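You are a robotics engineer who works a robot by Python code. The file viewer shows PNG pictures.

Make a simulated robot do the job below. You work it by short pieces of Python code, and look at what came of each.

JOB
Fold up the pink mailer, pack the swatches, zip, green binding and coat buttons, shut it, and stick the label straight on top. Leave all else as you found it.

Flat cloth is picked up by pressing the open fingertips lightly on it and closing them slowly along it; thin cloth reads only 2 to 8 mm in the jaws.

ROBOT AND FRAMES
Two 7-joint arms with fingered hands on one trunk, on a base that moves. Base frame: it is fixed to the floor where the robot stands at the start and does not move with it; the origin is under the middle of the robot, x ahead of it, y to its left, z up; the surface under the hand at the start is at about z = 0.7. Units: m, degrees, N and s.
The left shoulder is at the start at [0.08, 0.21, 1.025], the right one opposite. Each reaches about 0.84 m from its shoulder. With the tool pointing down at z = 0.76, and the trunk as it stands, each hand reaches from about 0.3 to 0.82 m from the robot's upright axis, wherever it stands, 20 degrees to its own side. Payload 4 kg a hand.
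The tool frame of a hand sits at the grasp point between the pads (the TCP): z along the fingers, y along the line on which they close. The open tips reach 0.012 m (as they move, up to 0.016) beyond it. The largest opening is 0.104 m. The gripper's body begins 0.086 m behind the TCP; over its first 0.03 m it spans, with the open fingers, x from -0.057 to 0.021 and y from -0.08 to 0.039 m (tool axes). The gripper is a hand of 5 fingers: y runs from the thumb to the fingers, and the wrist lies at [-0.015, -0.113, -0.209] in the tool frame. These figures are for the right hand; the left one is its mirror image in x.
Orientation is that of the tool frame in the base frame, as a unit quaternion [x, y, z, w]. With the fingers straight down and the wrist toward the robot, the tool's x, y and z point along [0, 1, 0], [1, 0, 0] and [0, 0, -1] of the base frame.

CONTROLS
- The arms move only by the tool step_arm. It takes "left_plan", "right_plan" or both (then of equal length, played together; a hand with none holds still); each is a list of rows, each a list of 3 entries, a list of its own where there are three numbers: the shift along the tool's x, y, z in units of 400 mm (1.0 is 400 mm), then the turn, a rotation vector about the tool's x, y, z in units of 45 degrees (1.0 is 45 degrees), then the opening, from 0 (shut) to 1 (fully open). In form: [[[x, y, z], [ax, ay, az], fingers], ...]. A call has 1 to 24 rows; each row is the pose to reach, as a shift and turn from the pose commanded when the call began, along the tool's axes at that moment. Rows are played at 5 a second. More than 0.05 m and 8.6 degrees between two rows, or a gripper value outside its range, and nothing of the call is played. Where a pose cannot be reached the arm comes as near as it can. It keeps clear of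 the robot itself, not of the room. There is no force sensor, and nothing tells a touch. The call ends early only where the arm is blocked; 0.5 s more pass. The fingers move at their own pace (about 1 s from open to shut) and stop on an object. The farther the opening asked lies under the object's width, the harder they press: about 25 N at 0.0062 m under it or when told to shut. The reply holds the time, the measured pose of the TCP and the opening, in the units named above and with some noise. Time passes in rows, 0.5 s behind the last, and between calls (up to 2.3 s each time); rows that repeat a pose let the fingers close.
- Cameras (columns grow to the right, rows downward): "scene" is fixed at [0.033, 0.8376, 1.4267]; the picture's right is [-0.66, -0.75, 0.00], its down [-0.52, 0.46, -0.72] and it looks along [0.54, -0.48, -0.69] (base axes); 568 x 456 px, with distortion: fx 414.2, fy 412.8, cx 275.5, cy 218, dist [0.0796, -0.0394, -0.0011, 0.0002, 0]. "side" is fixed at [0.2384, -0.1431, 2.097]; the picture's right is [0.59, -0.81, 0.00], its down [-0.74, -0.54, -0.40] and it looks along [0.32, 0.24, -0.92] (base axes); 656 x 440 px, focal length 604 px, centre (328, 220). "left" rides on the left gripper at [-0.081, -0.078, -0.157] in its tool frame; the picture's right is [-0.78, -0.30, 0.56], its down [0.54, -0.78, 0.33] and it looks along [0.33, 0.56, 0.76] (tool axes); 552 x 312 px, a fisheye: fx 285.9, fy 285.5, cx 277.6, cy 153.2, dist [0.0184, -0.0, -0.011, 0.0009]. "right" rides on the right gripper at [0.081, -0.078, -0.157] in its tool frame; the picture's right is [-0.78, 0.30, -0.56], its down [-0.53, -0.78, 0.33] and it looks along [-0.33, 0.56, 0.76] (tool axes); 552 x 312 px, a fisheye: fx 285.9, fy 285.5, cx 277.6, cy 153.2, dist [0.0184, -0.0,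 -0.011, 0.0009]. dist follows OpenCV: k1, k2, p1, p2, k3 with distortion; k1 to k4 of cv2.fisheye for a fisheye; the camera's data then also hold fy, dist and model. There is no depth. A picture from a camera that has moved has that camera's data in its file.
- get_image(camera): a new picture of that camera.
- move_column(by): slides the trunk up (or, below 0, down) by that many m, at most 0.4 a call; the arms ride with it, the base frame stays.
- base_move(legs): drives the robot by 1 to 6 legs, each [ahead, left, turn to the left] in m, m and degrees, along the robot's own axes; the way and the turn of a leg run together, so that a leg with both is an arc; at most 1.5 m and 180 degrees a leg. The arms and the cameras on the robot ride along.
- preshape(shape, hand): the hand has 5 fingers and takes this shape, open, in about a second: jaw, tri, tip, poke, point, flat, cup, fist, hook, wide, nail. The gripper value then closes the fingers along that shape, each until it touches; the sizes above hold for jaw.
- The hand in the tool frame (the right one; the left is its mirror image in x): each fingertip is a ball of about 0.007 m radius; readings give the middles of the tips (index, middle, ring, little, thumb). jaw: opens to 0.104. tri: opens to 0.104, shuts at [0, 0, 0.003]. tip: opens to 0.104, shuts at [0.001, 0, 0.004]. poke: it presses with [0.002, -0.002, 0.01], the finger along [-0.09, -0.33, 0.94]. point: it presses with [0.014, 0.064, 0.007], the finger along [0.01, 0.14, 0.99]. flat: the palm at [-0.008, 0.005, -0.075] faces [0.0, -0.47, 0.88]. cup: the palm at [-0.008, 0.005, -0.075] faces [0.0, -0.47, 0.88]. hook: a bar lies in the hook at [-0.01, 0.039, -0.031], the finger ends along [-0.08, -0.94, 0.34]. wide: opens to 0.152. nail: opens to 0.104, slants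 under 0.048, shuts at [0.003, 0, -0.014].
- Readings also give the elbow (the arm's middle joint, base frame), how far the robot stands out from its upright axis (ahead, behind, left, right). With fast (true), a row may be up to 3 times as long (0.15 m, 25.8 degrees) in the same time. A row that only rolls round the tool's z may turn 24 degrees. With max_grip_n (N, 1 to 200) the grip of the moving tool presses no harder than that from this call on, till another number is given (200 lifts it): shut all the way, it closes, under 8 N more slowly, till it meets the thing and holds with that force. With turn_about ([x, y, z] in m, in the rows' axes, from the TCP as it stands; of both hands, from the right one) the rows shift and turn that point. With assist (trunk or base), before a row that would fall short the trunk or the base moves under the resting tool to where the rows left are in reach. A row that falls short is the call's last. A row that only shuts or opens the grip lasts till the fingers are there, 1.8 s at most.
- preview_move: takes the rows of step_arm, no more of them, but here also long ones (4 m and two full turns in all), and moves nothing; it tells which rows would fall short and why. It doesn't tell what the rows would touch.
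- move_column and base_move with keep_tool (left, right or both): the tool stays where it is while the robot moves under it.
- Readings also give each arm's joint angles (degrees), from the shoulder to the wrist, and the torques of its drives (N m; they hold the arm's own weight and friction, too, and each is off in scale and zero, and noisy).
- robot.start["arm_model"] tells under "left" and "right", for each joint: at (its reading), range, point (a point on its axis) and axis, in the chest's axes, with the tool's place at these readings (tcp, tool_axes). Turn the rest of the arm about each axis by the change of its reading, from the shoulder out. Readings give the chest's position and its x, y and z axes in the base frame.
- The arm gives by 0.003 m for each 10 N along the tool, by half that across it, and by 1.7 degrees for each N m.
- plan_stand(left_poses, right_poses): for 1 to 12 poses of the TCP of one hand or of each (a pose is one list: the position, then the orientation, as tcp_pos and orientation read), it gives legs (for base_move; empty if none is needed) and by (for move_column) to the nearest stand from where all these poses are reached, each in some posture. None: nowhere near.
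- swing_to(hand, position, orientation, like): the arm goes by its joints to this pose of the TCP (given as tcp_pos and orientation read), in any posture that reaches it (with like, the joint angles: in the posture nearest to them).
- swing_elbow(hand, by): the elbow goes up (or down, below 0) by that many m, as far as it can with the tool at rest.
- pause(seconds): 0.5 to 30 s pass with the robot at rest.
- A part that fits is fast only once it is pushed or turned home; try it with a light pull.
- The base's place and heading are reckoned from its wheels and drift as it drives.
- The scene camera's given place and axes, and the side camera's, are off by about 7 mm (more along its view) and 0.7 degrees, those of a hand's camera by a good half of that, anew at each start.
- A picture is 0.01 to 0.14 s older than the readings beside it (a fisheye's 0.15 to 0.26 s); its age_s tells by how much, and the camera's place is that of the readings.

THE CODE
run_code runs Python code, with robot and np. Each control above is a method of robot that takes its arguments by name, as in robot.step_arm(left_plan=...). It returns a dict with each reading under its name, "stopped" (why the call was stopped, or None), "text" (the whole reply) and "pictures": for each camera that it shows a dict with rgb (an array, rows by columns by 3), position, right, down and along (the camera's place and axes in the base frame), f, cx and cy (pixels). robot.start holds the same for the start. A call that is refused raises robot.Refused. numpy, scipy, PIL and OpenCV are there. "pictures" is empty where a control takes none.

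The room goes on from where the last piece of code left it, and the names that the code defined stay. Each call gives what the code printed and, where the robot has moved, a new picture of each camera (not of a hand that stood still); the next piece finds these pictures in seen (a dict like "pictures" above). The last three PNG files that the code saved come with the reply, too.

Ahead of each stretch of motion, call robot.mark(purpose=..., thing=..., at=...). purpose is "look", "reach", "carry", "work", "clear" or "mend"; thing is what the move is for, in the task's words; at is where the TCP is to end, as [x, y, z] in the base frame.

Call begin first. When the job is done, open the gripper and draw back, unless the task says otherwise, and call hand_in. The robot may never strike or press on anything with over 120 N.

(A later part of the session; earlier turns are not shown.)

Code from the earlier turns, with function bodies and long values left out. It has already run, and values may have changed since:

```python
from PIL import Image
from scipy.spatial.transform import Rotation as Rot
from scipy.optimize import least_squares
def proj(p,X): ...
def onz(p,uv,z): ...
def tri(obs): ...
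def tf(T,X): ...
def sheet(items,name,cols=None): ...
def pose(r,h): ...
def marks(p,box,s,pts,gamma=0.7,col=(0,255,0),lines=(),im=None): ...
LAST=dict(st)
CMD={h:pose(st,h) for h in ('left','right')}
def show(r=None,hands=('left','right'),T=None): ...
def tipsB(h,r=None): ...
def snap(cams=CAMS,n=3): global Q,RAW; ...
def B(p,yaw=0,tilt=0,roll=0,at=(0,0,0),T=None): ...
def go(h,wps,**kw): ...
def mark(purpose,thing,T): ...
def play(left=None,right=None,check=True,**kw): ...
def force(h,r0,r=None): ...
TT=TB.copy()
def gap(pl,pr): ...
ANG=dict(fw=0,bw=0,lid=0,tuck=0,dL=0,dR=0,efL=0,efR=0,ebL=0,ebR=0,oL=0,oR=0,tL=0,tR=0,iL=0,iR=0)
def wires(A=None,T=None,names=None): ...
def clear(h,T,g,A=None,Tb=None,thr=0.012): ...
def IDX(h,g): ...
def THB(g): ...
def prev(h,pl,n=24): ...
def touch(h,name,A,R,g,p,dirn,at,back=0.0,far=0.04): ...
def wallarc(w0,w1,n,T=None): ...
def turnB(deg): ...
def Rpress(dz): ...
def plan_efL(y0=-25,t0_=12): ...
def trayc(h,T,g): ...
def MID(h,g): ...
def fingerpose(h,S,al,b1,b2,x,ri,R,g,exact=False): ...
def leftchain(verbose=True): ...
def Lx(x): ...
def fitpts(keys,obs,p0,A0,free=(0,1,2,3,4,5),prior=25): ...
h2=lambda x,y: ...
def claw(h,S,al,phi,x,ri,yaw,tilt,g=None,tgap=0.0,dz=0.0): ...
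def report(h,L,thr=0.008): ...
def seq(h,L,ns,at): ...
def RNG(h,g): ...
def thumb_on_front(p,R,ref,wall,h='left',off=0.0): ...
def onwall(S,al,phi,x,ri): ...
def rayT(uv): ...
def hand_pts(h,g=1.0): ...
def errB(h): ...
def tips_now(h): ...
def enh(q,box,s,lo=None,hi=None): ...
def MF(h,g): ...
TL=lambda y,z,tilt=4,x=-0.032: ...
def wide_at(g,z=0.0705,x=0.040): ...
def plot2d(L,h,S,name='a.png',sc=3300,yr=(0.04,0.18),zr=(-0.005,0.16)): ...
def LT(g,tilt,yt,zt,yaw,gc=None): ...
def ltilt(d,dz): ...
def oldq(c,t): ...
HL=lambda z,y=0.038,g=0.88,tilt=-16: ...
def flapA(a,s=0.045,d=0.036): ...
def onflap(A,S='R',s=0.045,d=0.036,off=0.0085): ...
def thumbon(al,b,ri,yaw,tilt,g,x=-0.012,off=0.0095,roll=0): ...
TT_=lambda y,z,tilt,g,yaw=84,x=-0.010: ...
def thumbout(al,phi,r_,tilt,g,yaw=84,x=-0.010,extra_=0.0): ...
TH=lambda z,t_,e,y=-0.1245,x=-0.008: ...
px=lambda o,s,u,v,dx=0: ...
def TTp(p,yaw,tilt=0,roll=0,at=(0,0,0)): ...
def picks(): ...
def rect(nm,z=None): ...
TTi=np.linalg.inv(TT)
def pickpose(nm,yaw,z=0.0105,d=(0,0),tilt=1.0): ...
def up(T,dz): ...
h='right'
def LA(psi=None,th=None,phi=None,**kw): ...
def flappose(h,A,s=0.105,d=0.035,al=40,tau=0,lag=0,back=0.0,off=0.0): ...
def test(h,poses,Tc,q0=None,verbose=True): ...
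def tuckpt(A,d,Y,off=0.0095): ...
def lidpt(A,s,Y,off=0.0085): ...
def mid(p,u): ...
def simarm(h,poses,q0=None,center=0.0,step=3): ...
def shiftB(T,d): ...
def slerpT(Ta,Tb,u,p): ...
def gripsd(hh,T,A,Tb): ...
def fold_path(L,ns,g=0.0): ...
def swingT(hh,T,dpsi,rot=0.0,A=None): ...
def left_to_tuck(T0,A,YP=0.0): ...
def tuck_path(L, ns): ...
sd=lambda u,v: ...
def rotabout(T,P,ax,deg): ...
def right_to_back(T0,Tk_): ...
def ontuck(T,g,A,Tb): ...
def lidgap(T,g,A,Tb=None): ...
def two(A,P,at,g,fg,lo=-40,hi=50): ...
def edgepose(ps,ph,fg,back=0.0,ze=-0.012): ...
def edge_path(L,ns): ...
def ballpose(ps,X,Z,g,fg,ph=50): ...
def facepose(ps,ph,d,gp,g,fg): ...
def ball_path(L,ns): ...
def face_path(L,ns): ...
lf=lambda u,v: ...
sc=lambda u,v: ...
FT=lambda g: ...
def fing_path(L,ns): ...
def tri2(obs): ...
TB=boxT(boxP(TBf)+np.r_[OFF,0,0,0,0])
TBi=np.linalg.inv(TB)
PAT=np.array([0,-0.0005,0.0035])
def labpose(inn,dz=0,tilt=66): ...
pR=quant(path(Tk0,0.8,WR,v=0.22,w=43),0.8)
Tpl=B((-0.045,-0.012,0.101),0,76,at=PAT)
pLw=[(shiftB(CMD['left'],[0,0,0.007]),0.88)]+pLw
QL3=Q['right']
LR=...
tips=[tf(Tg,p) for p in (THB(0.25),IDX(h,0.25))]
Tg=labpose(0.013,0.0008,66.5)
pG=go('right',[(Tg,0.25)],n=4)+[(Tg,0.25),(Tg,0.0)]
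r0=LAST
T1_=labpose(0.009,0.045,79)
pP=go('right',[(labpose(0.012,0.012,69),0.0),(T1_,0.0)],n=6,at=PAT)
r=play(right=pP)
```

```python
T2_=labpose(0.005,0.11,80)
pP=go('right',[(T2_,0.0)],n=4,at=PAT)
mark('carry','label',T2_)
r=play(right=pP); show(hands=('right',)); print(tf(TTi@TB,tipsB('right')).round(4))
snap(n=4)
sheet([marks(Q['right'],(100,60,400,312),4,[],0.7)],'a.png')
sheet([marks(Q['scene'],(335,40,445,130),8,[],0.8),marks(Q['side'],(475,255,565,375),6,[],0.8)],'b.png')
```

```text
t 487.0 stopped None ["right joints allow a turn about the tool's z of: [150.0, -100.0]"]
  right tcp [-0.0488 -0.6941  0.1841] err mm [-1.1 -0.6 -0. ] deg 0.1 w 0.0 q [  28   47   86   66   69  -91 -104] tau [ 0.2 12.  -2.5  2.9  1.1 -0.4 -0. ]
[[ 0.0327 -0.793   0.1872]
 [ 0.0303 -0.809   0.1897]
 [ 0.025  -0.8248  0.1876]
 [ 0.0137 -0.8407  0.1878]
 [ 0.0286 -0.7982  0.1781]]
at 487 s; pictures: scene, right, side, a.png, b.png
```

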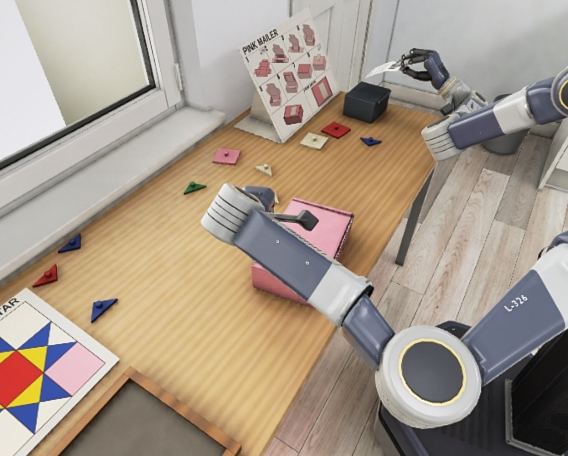

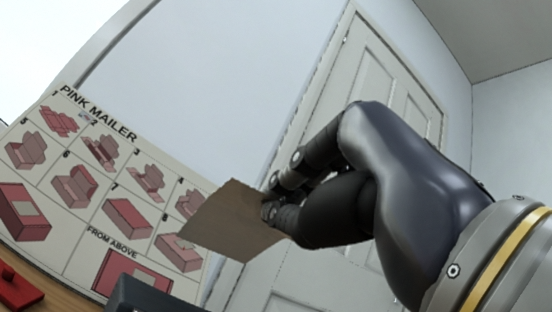

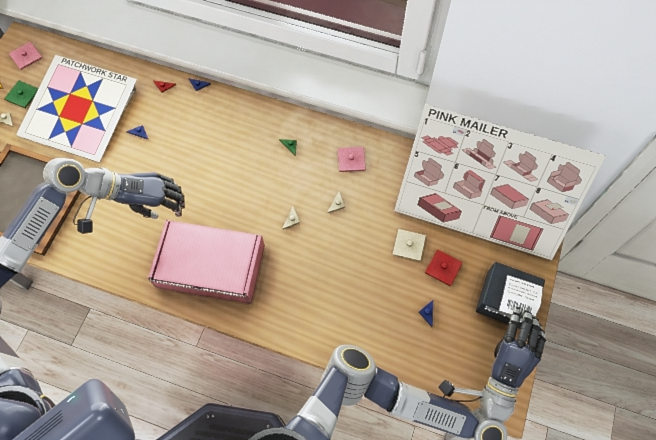

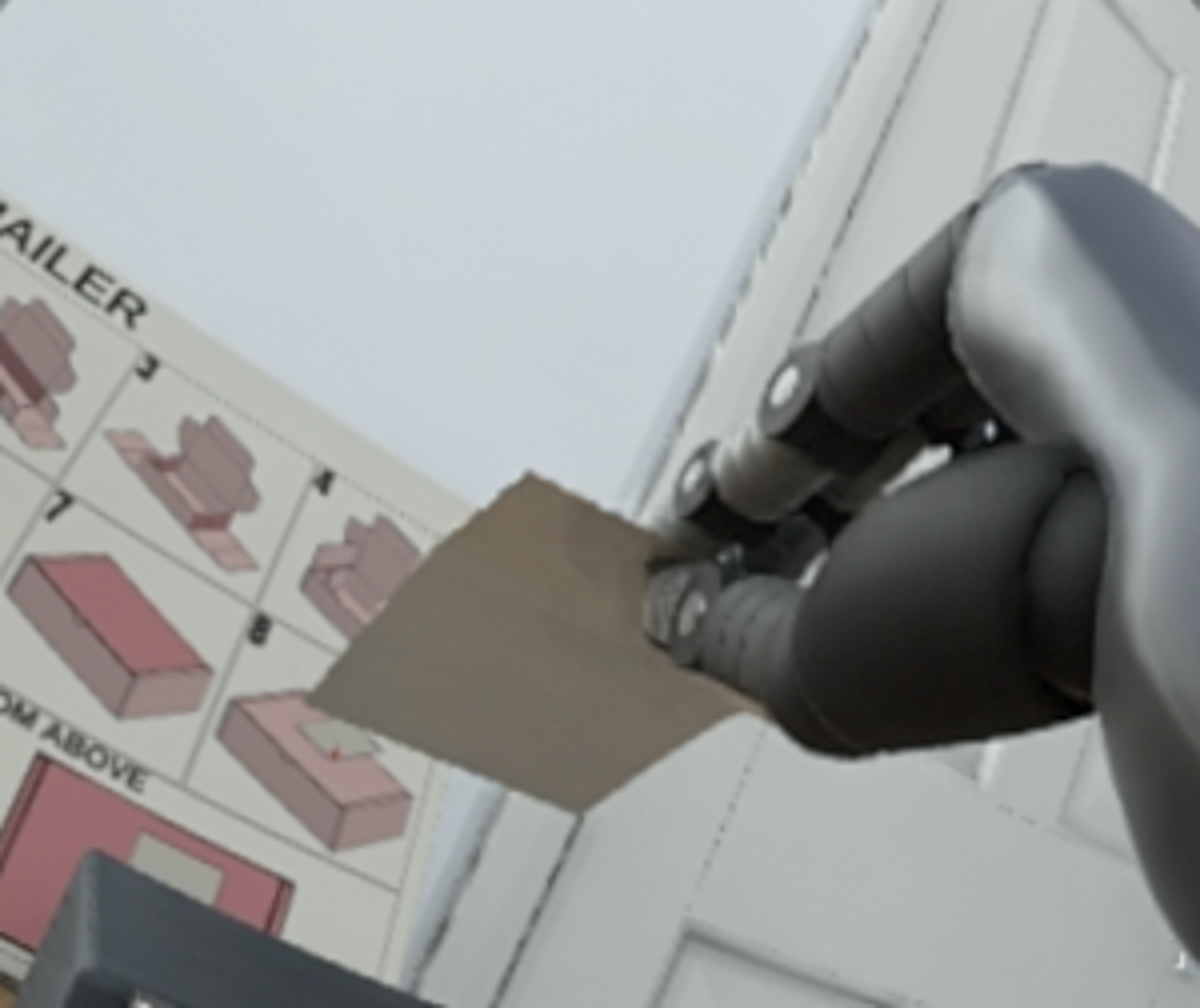

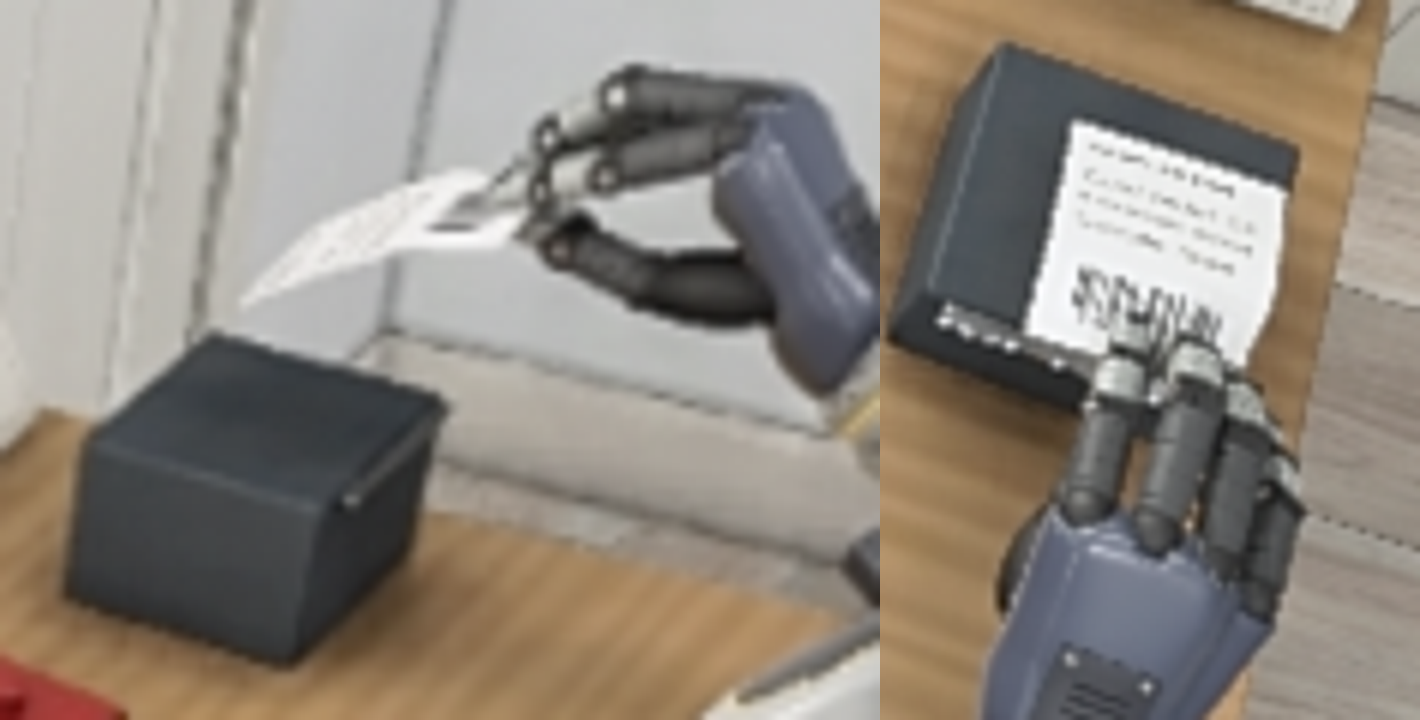

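```python
LW,LL=0.0765,0.115
def labshape(x,T,nseg=3):
    # x: position of the held edge's middle (tool), yaw, pitch, roll, then the bends; rows: left edge, right edge
    R=Rot.from_euler('yxz',[x[3],x[4],x[5]],degrees=True).as_matrix(); P=[np.zeros(3)]; a=0
    for k in range(nseg):
        if k: a+=np.radians(x[5+k])
        P.append(P[-1]+LL/nseg*np.array([0,-np.sin(a),np.cos(a)]))
    P=np.array(P); w=np.array([LW/2,0,0]); f=lambda X: tf(T,np.array(x[:3])+X@R.T)
    return f(P+w),f(P-w)
def labfit(obs,T,x0,pw=1.0):
    x0=np.array(x0,float)
    def f(x):
        Lf,Rt=labshape(x,T); E={'l':Lf,'r':Rt}; res=[]
        for c,side,i,uv in obs:
            w=1 if c in('left','right') else 1.5; uv=np.array(uv,float)
            if isinstance(i,int): res+=list(w*(proj(Q[c],E[side][i])-uv))
            else:
                X=np.linspace(E['l'][i[0]],E['r'][i[0]],60) if side=='x' else np.vstack([np.linspace(E[side][k],E[side][k+1],30) for k in range(3)])
                U=proj(Q[c],X); k=np.clip(np.linalg.norm(U-uv,axis=1).argmin(),2,len(U)-3); d=U[k+2]-U[k-2]; d/=np.linalg.norm(d); e=uv-U[k]; res.append(w*(d[0]*e[1]-d[1]*e[0]))
        return np.r_[res,(x-x0)/np.array([.004,.0015,.004,15,15,15,20,20])*pw]
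    s=least_squares(f,x0,x_scale=[.001]*3+[1]*5,loss='soft_l1',f_scale=1.5); print(s.x.round(4),s.fun[:-8].round(1)); return s.x
def labline(x,T):
    a,b=labshape(x,T); return [np.vstack([a,b[::-1],a[:1]])]+[np.array([a[k],b[k]]) for k in (1,2)]
rt=lambda u,v:(100+u/4-.5,60+v/4-.5); sc=lambda u,v:(335+u/8-.5,40+v/8-.5); sd=lambda u,v:(475+(u-880)/6-.5,255+v/6-.5)
obs=[('right','l',0,rt(528,470)),('right','l',3,rt(305,702)),('right','r',3,rt(580,817)),('right','l',(0,),rt(420,560)),('right','r',(0,),rt(735,716)),('right','x',(0,),rt(620,515)),
('scene','l',3,sc(238,308)),('scene','l',0,sc(497,247)),('scene','l',(0,),sc(390,250)),('scene','r',(0,),sc(420,180)),('scene','r',(0,),sc(325,218)),
('side','l',3,sd(1072,122)),('side','r',3,sd(1283,185)),('side','l',0,sd(1025,332)),('side','r',(0,),sd(1275,290))]
XL=labfit(obs,pose(LAST,'right'),[0,0,-0.005,0,0,0,12,8])
a,b=labshape(XL,TTi@pose(LAST,'right')); print(a.round(4)); print(b.round(4))
Ln=labline(XL,pose(LAST,'right'))
sheet([marks(Q['right'],(160,160,320,280),5,[],0.7,lines=Ln),marks(Q['scene'],(355,45,425,95),8,[],0.8,lines=Ln),marks(Q['side'],(490,260,560,330),8,[],0.8,lines=Ln)],'a.png')
```

```text
[ -0.0001  -0.0016  -0.0078  -0.2418   0.1638  -5.4974  34.1818 -23.4776] [ 0.4 -0.4 -3.3  0.8 -0.3 -0.  -1.  -0.3  0.2 -0.9 -1.2 -0.   0.3 -0.3  1.8 -1.   1.3 -0.   1.6  0.5  1.   1.1 -0.1]
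[[ 0.0196 -0.7598  0.1803]
 [ 0.0573 -0.7613  0.1735]
 [ 0.0846 -0.7645  0.1468]
 [ 0.1204 -0.7666  0.1331]]
[[ 0.0178 -0.836   0.1874]
 [ 0.0555 -0.8375  0.1806]
 [ 0.0828 -0.8406  0.1539]
 [ 0.1186 -0.8427  0.1402]]
at 487 s; pictures: a.png
```

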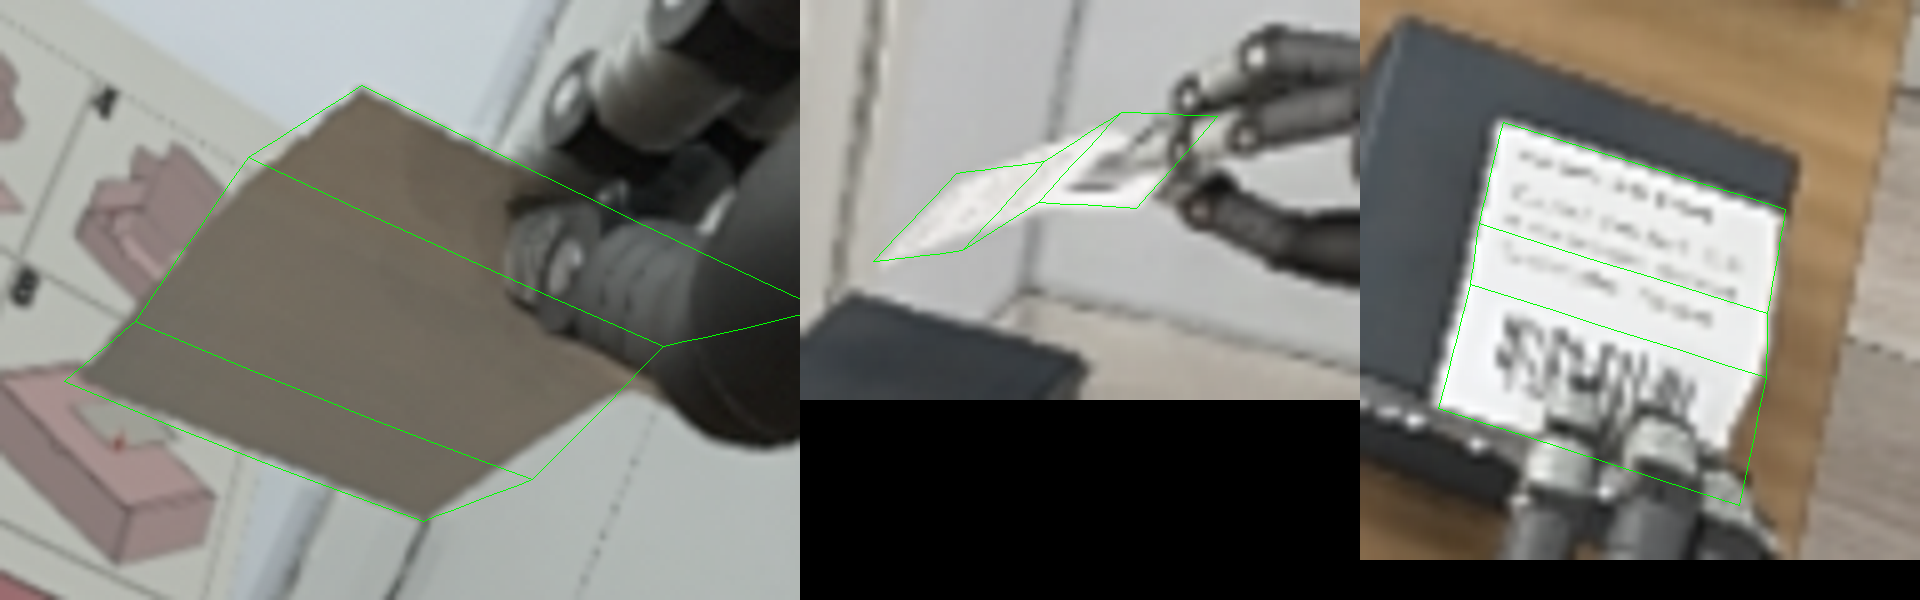

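```python
Thov=B((-0.052,-0.012,0.150),0,80,at=PAT)
for xm,zm,tl in ((0.07,0.2,48),(0.05,0.2,45),(0.04,0.2,40),(0.08,0.2,52)):
    W=[(TTp([xm-0.01,-0.68,0.2],0,tl+14,at=PAT),0),(TTp([xm,-0.55,zm],3,tl,at=PAT),0),(TTp([xm-0.025,-0.40,zm],6,tl+6,at=PAT),0),(TTp([-0.04,-0.25,0.185],8,72,at=PAT),0),(Thov,0)]
    pC=go('right',W,v=0.18,w=30,at=PAT)
    print(xm,zm,tl,len(pC),prev('right',pC+[(Tpl,0),(shiftB(Tpl,[-0.04,0,0.01]),0)]),gap([(CMD['left'],0.4)],pC),[c for c in (clear('right',T,0,ANG,TB,0.025) for T,_ in pC) if c])
```

```text
0.07 0.2 48 24 every row is in reach (np.float64(0.114), 23, 0, 0) []
0.05 0.2 45 24 every row is in reach (np.float64(0.114), 23, 0, 0) []
0.04 0.2 40 25 every row is in reach (np.float64(0.114), 24, 0, 0) []
0.08 0.2 52 25 every row is in reach (np.float64(0.114), 24, 0, 0) []
at 487 s; pictures: scene, side
```

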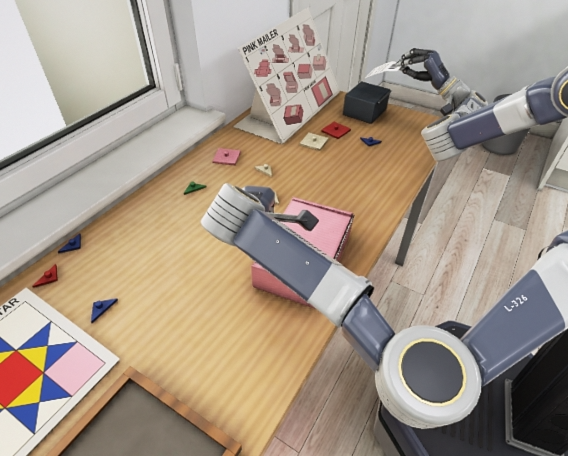

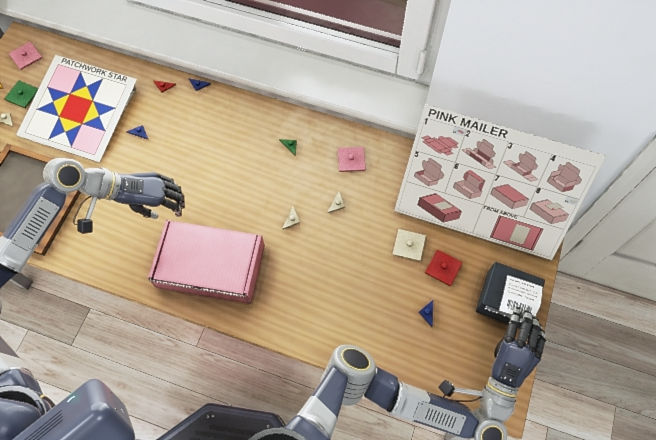

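```python
Thov=B((-0.052,-0.012,0.158),0,80,at=PAT); xm,zm,tl=0.07,0.2,48
W=[(TTp([xm-0.01,-0.68,0.2],0,tl+14,at=PAT),0),(TTp([xm,-0.55,zm],3,tl,at=PAT),0),(TTp([xm-0.025,-0.40,zm],6,tl+6,at=PAT),0),(TTp([-0.04,-0.25,0.188],8,72,at=PAT),0),(Thov,0)]
pC=go('right',W,n=24,v=0.18,w=30,at=PAT)
mark('carry','label',Tpl)
r=play(right=pC); show()
snap(n=4); Ln=labline(XL,pose(LAST,'right'))
sheet([marks(Q['left'],(250,20,552,312),3,[],0.8,lines=Ln+wires(ANG,TB,['lid'])),marks(Q['right'],(100,100,400,312),3,[],0.7,lines=Ln)],'a.png')
sheet([marks(Q['side'],(135,205,285,335),7,[],0.8),marks(Q['scene'],(240,160,380,315),5,[],0.8)],'b.png')
```

```text
t 493.2 stopped None ["right joints allow a turn about the tool's z of: [100.0, -50.0]"]
  left tcp [0.0573 0.0893 0.1573] err mm [ 0.1  1.1 -0.7] deg 0.5 w 0.0394 q [ 44  78 -76  65 115 -71 -62] tau [-0.3 14.3  5.6  2.6  0.8  0.6  0.1]
  right tcp [-0.0565 -0.0105  0.1611] err mm [-1.2  1.5  2. ] deg 0.2 w 0.0 q [ -44    4  -17   86 -119  -65  104] tau [ 0.3  5.8  0.8  6.1 -0.9 -0.2 -0. ]
at 493 s; pictures: scene, right, side, a.png, b.png
```

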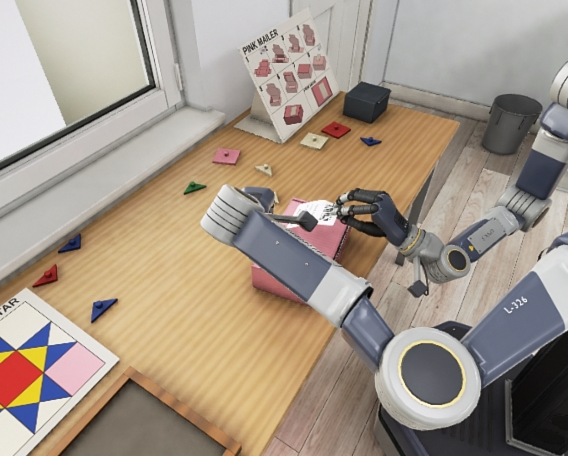

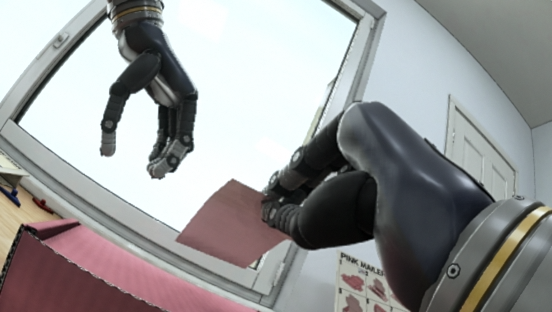

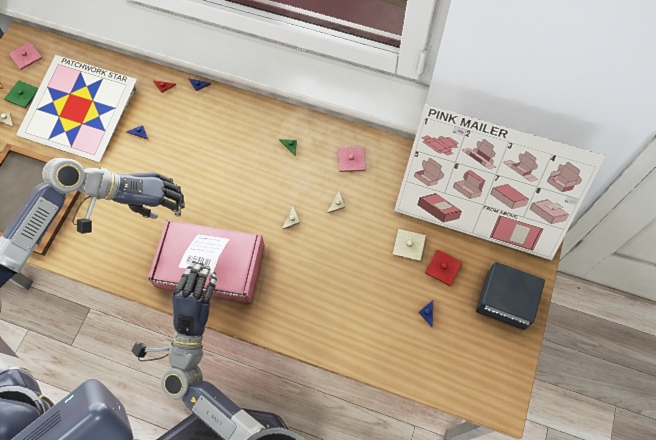

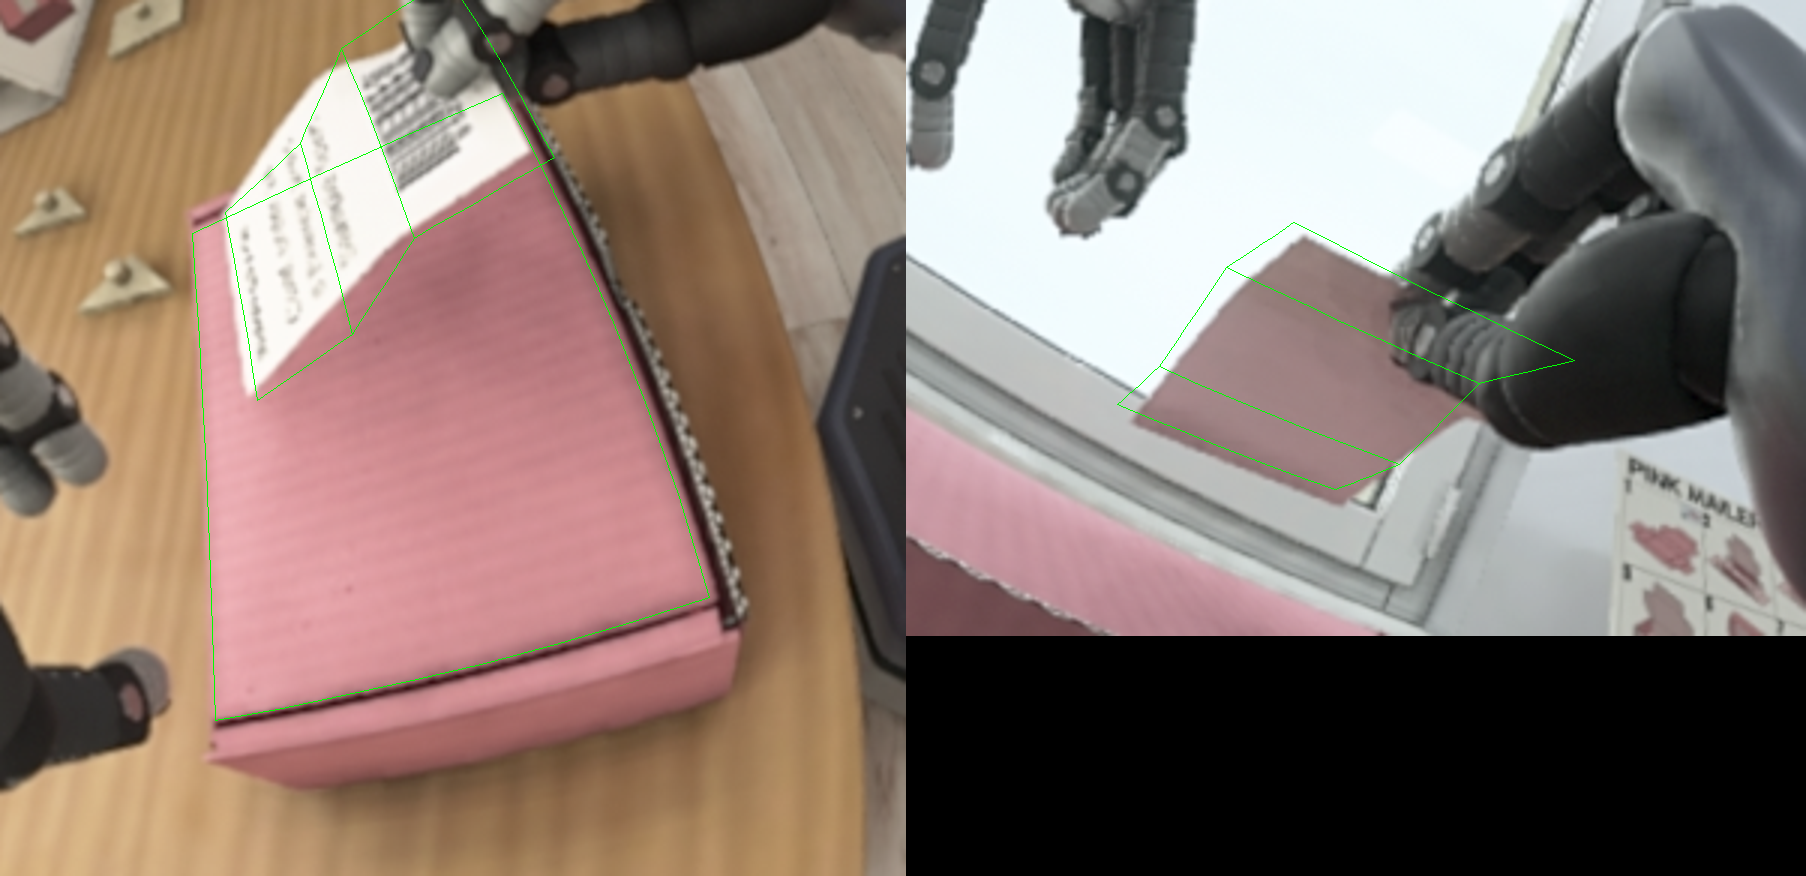

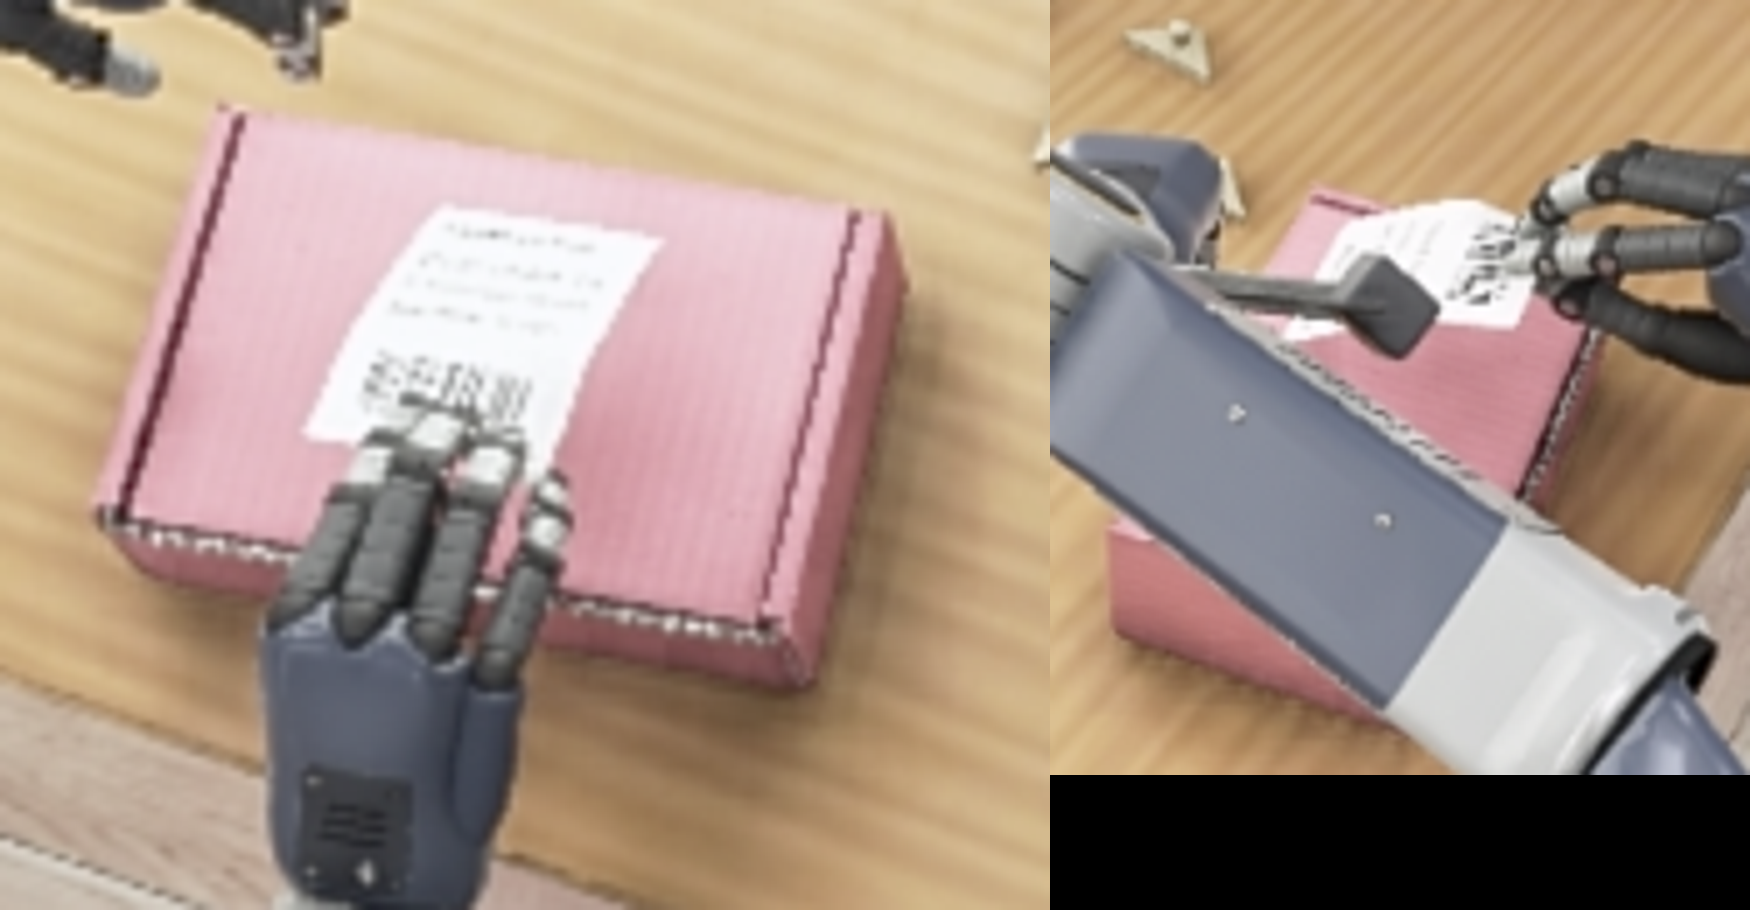

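```python
snap(n=6)
sheet([enh(Q['left'],(305,60,385,170),8),enh(Q['side'],(170,225,240,280),14)],'a.png')
sheet([enh(Q['left'],(310,230,370,285),10),enh(Q['left'],(460,190,520,260),10),enh(Q['right'],(165,170,300,280),5)],'b.png')
sheet([enh(Q['side'],(140,210,275,310),12)],'c.png')
```

```text
at 493 s; pictures: a.png, b.png, c.png
```

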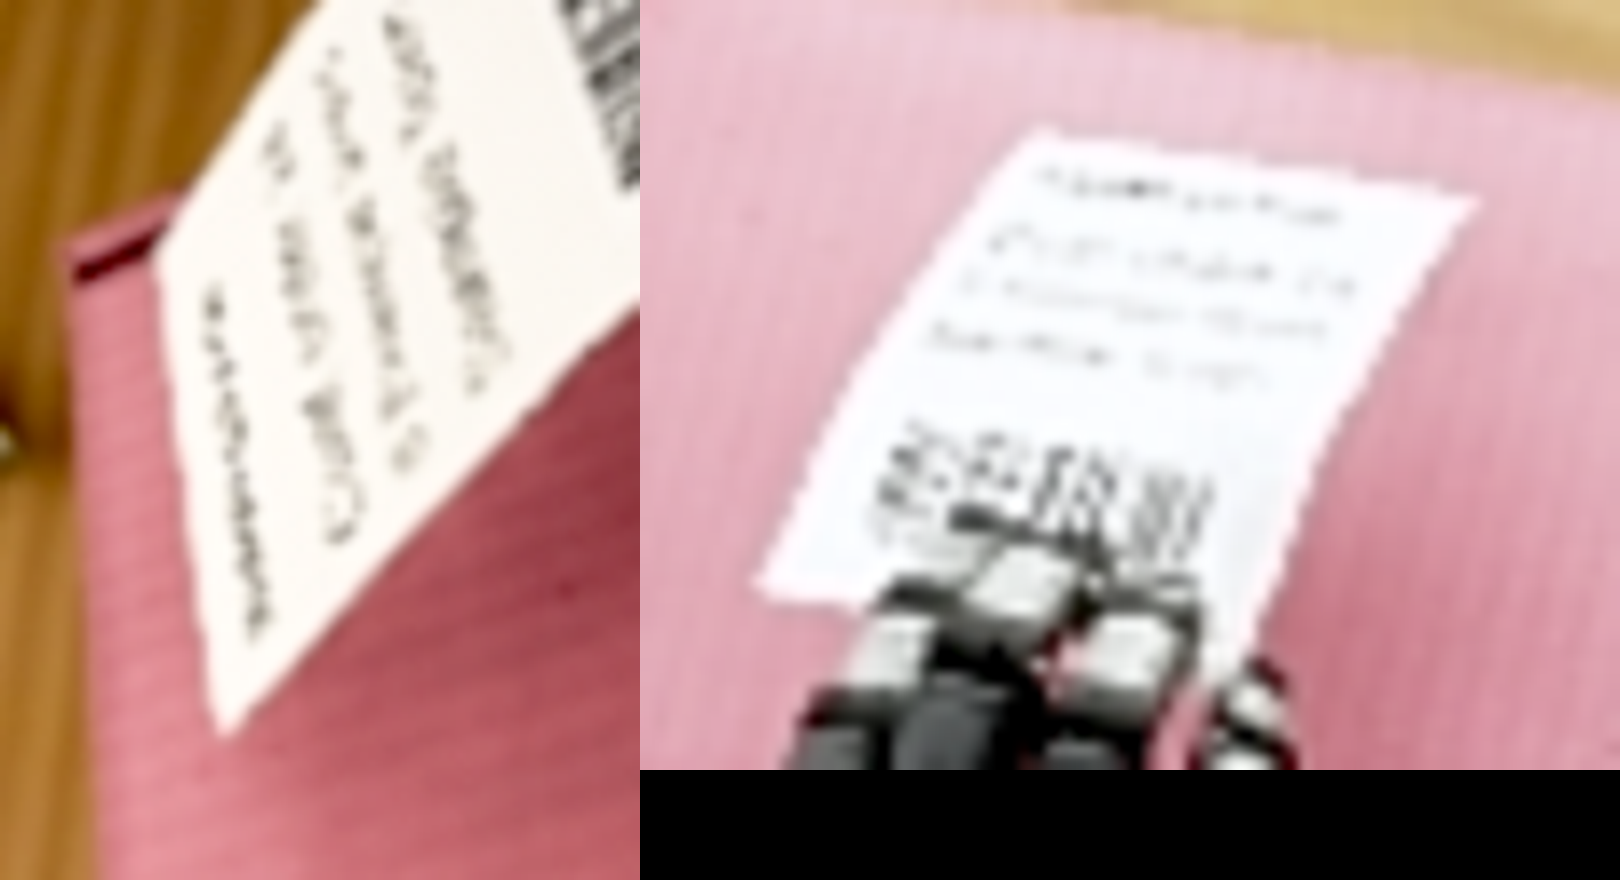

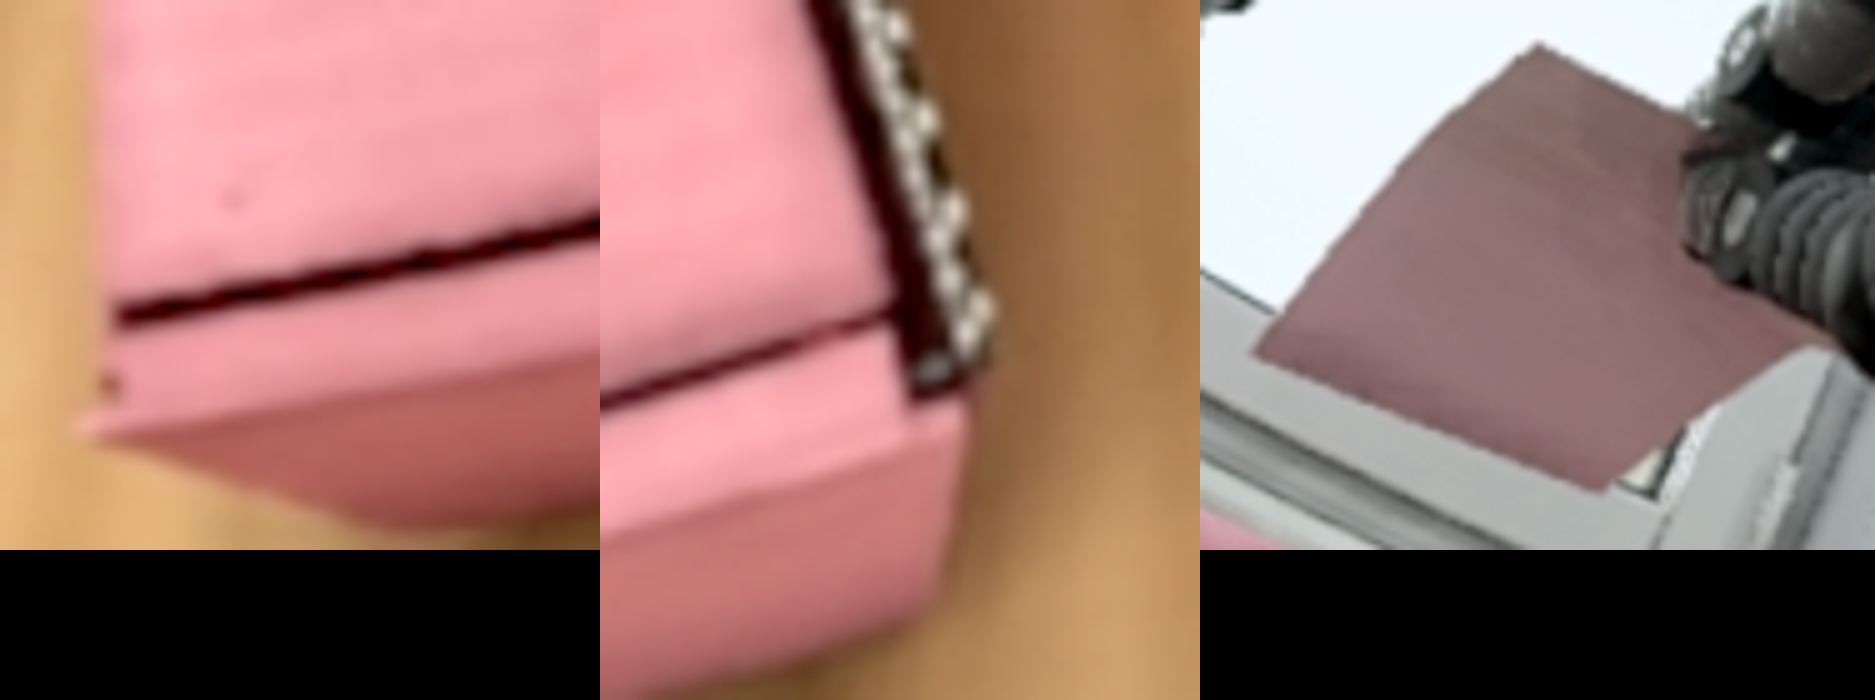

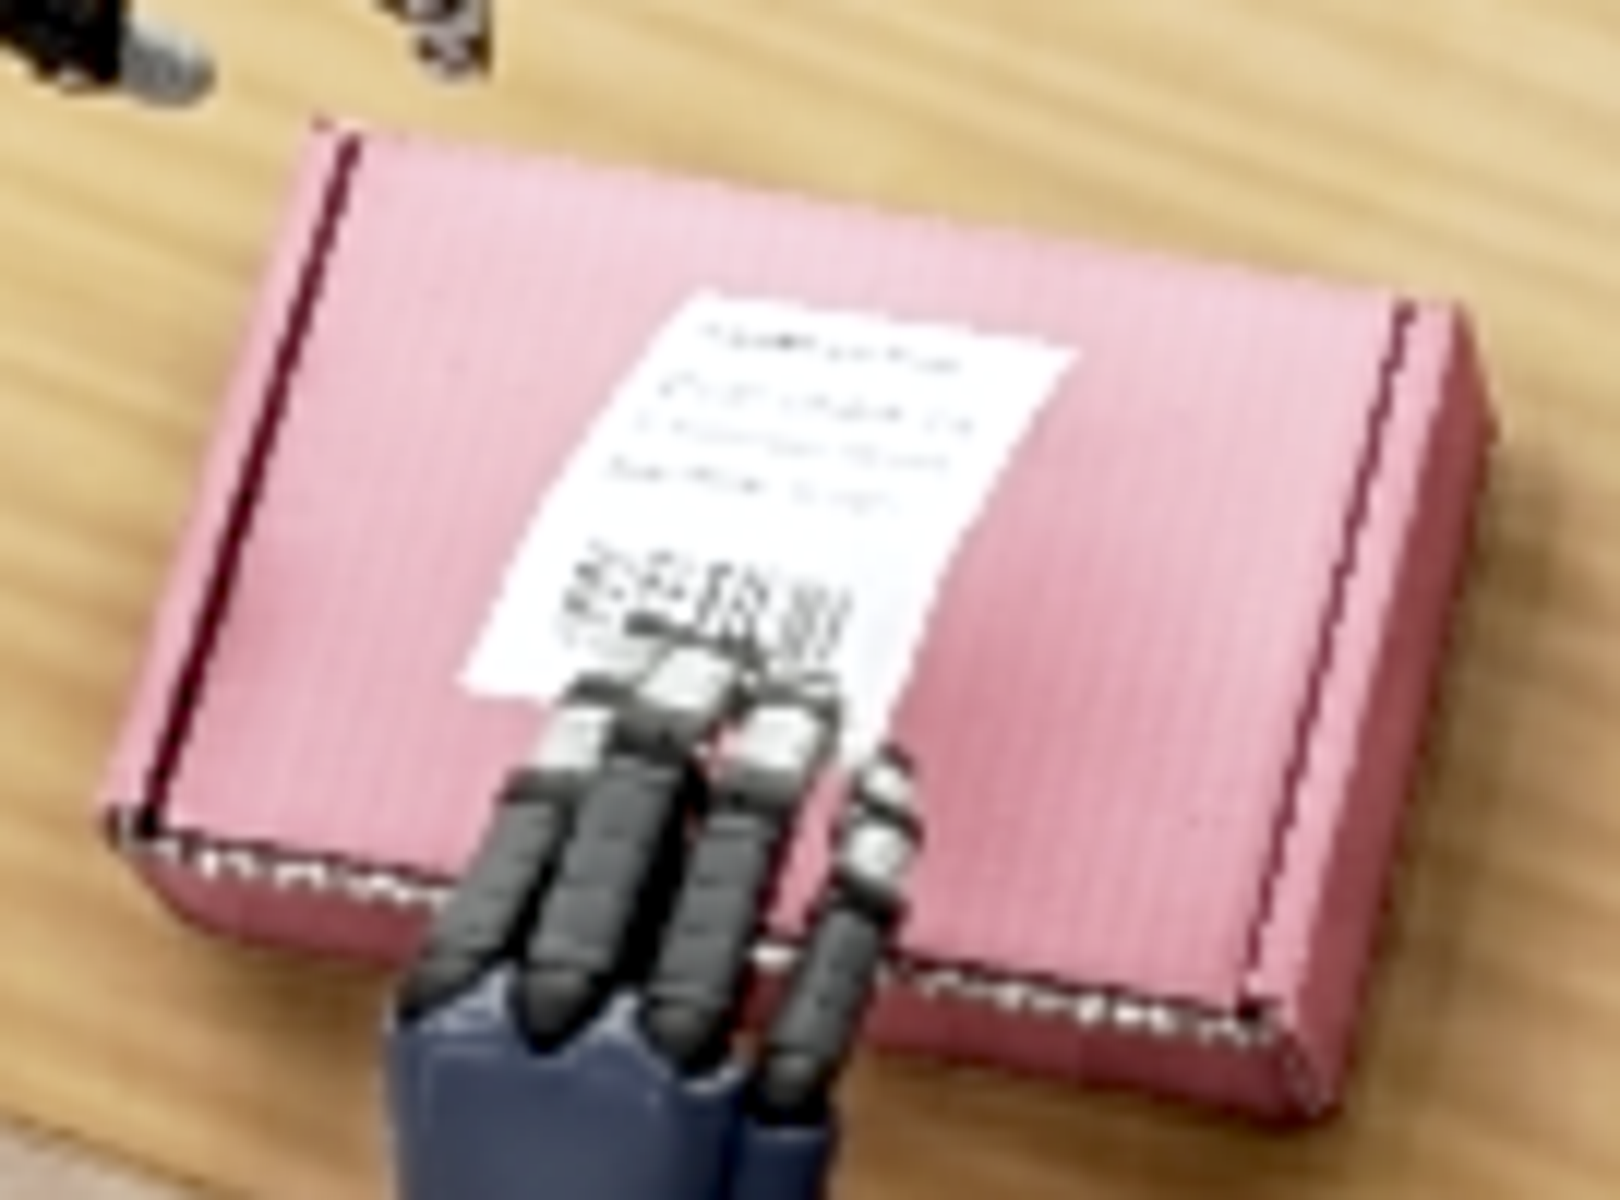

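```python
import inspect
snap(('scene','side','left','right'),6)
sheet([Image.fromarray(Q['scene']['rgb'].astype(np.uint8)),Image.fromarray(Q['side']['rgb'].astype(np.uint8))],'/tmp/a.png')
sheet([Image.fromarray(Q['left']['rgb'].astype(np.uint8)).resize((966,546),Image.BICUBIC),Image.fromarray(Q['right']['rgb'].astype(np.uint8)).resize((966,546),Image.BICUBIC)],'/tmp/b.png')
show()
```

```text
t 493.2 stopped None ["right joints allow a turn about the tool's z of: [100.0, -50.0]"]
  left tcp [0.0573 0.0893 0.1573] err mm [ 0.1  1.1 -0.7] deg 0.5 w 0.0394 q [ 44  78 -76  65 115 -71 -62] tau [-0.3 14.3  5.6  2.6  0.8  0.6  0.1]
  right tcp [-0.0565 -0.0105  0.1611] err mm [-1.2  1.5  2. ] deg 0.2 w 0.0 q [ -44    4  -17   86 -119  -65  104] tau [ 0.3  5.8  0.8  6.1 -0.9 -0.2 -0. ]
at 493 s; pictures: a.png, b.png
```

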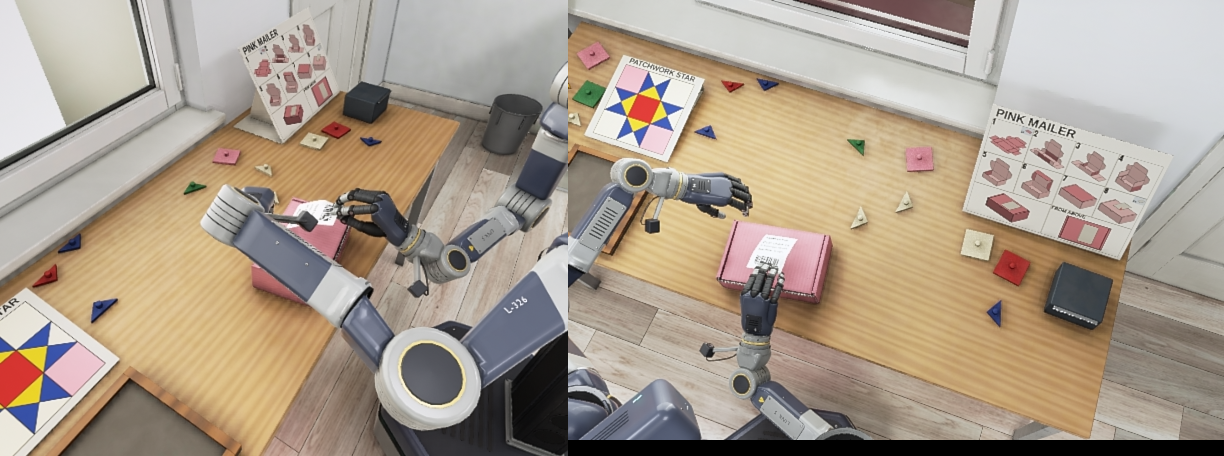

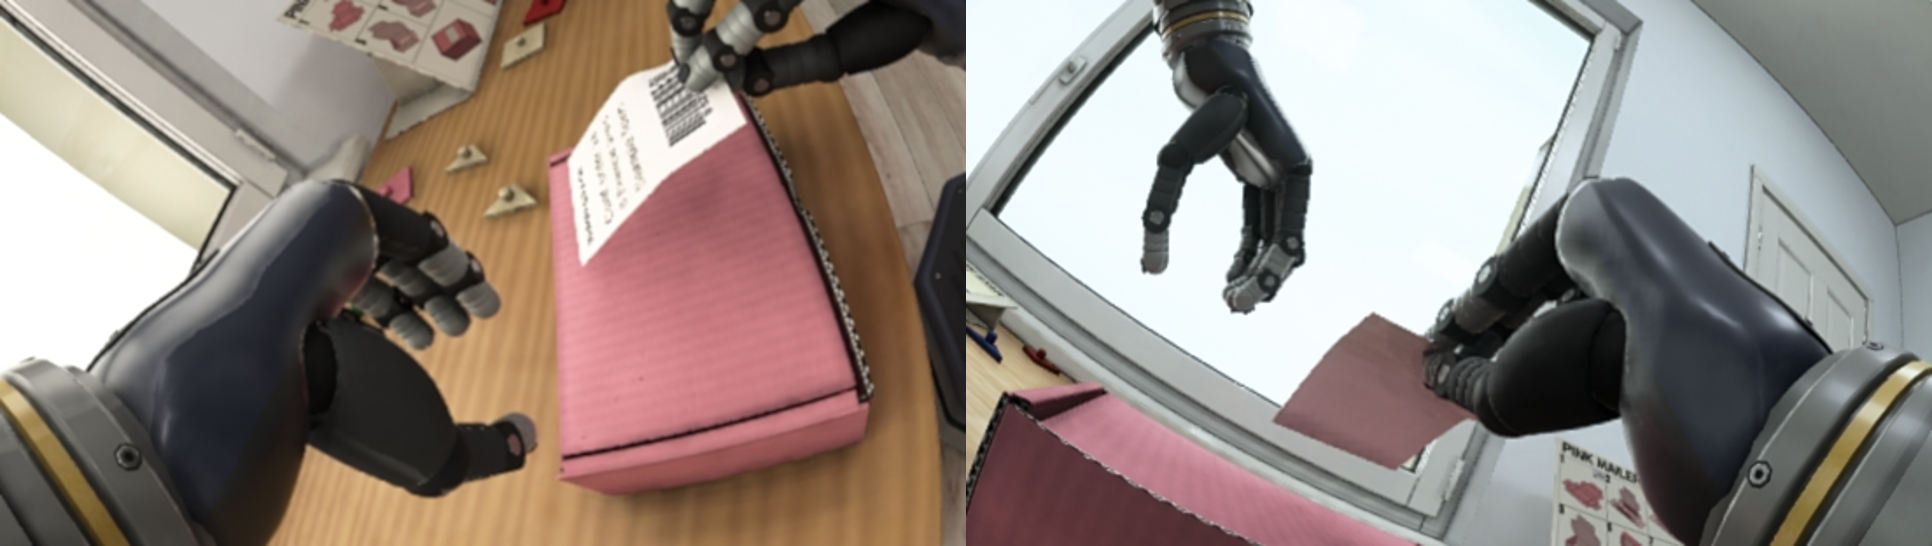

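```python
P_=dict(left=dict(fl=(333.0,152.6),fr=(324.5,91.5),nl=(427.3,70.7),rl=(321.3,260.5),frl=(489.2,219.5),rr=(313.8,96)),
 side=dict(fl=(197.7,234.2),fr=(230.2,239.1),nl=(177.9,267),rl=(170,221.4),rr=(256.6,235),frl=(153.5,279),frr=(242.8,293)),
 right=dict(fl=(175,240.8),fr=(245.8,268.6),nl=(232.6,178.4)))
def triB(k,cams):
    X,res=tri([(Q[c],np.array(P_[c][k])-0.5) for c in cams]); return tf(TBi,X).round(4),[r.tolist() for r in res]
for k in ['fl','fr','nl']:
    for cams in [('left','side'),('left','right'),('side','right'),('left','side','right')]:
        print(k,cams,*triB(k,cams))
for k in ['rl','frl','rr']:
    print(k,*triB(k,('left','side')))
for c in ['left','side']:
    for k in ['rl','frl','rr','frr']:
        if k in P_[c]: print(c,k,tf(TBi,onz(Q[c],np.array(P_[c][k])-0.5,tf(TB,np.array([0,0,0.0745]))[2])).round(4))
sheet([enh(Q['left'],(290,10,520,300),4),enh(Q['side'],(140,205,275,310),7)],'/tmp/a.png')
```

```text
fl ('left', 'side') [0.037  0.0232 0.111 ] [[1.2, -0.2], [0.0, -0.5]]
fl ('left', 'right') [0.0404 0.0182 0.1065] [[-0.2, -1.0], [-1.0, 0.1]]
fl ('side', 'right') [0.0361 0.0209 0.108 ] [[1.1, 0.5], [-2.1, -2.4]]
fl ('left', 'side', 'right') [0.0377 0.0209 0.1081] [[1.8, -0.4], [1.3, -0.1], [-2.4, -2.6]]
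fr ('left', 'side') [ 0.0372 -0.0542  0.1145] [[1.5, -0.3], [0.1, -0.7]]
fr ('left', 'right') [ 0.0397 -0.0578  0.1129] [[-0.1, -0.7], [-0.7, 0.2]]
fr ('side', 'right') [ 0.0352 -0.0552  0.1136] [[0.4, 0.3], [-0.8, -0.7]]
fr ('left', 'side', 'right') [ 0.0371 -0.0554  0.1137] [[1.8, -0.6], [0.6, -0.5], [-1.3, -1.0]]
nl ('left', 'side') [-0.0622  0.0294  0.1623] [[2.9, -0.2], [0.4, -0.8]]
nl ('left', 'right') [-0.0608  0.0233  0.1574] [[-0.0, -0.0], [-0.0, 0.0]]
nl ('side', 'right') [-0.0637  0.0276  0.1577] [[1.6, 0.7], [-3.9, -4.5]]
nl ('left', 'side', 'right') [-0.0621  0.0267  0.1588] [[2.8, 1.0], [2.0, -0.1], [-2.8, -5.0]]
rl [0.0697 0.1067 0.0791] [[1.7, -0.4], [-0.0, -0.6]]
frl [-0.0733  0.106   0.0711] [[2.1, 0.5], [0.5, -0.6]]
rr [ 0.0718 -0.1036  0.0755] [[1.0, -0.2], [0.0, -0.6]]
left rl [0.0738 0.1055 0.0745]
left frl [-0.0714  0.1061  0.0745]
left rr [ 0.0738 -0.1053  0.0745]
side rl [0.0698 0.1078 0.0745]
side frl [-0.0758  0.1056  0.0745]
side rr [ 0.0707 -0.1037  0.0745]
side frr [-0.0734 -0.1038  0.0745]
at 493 s; pictures: a.png
```

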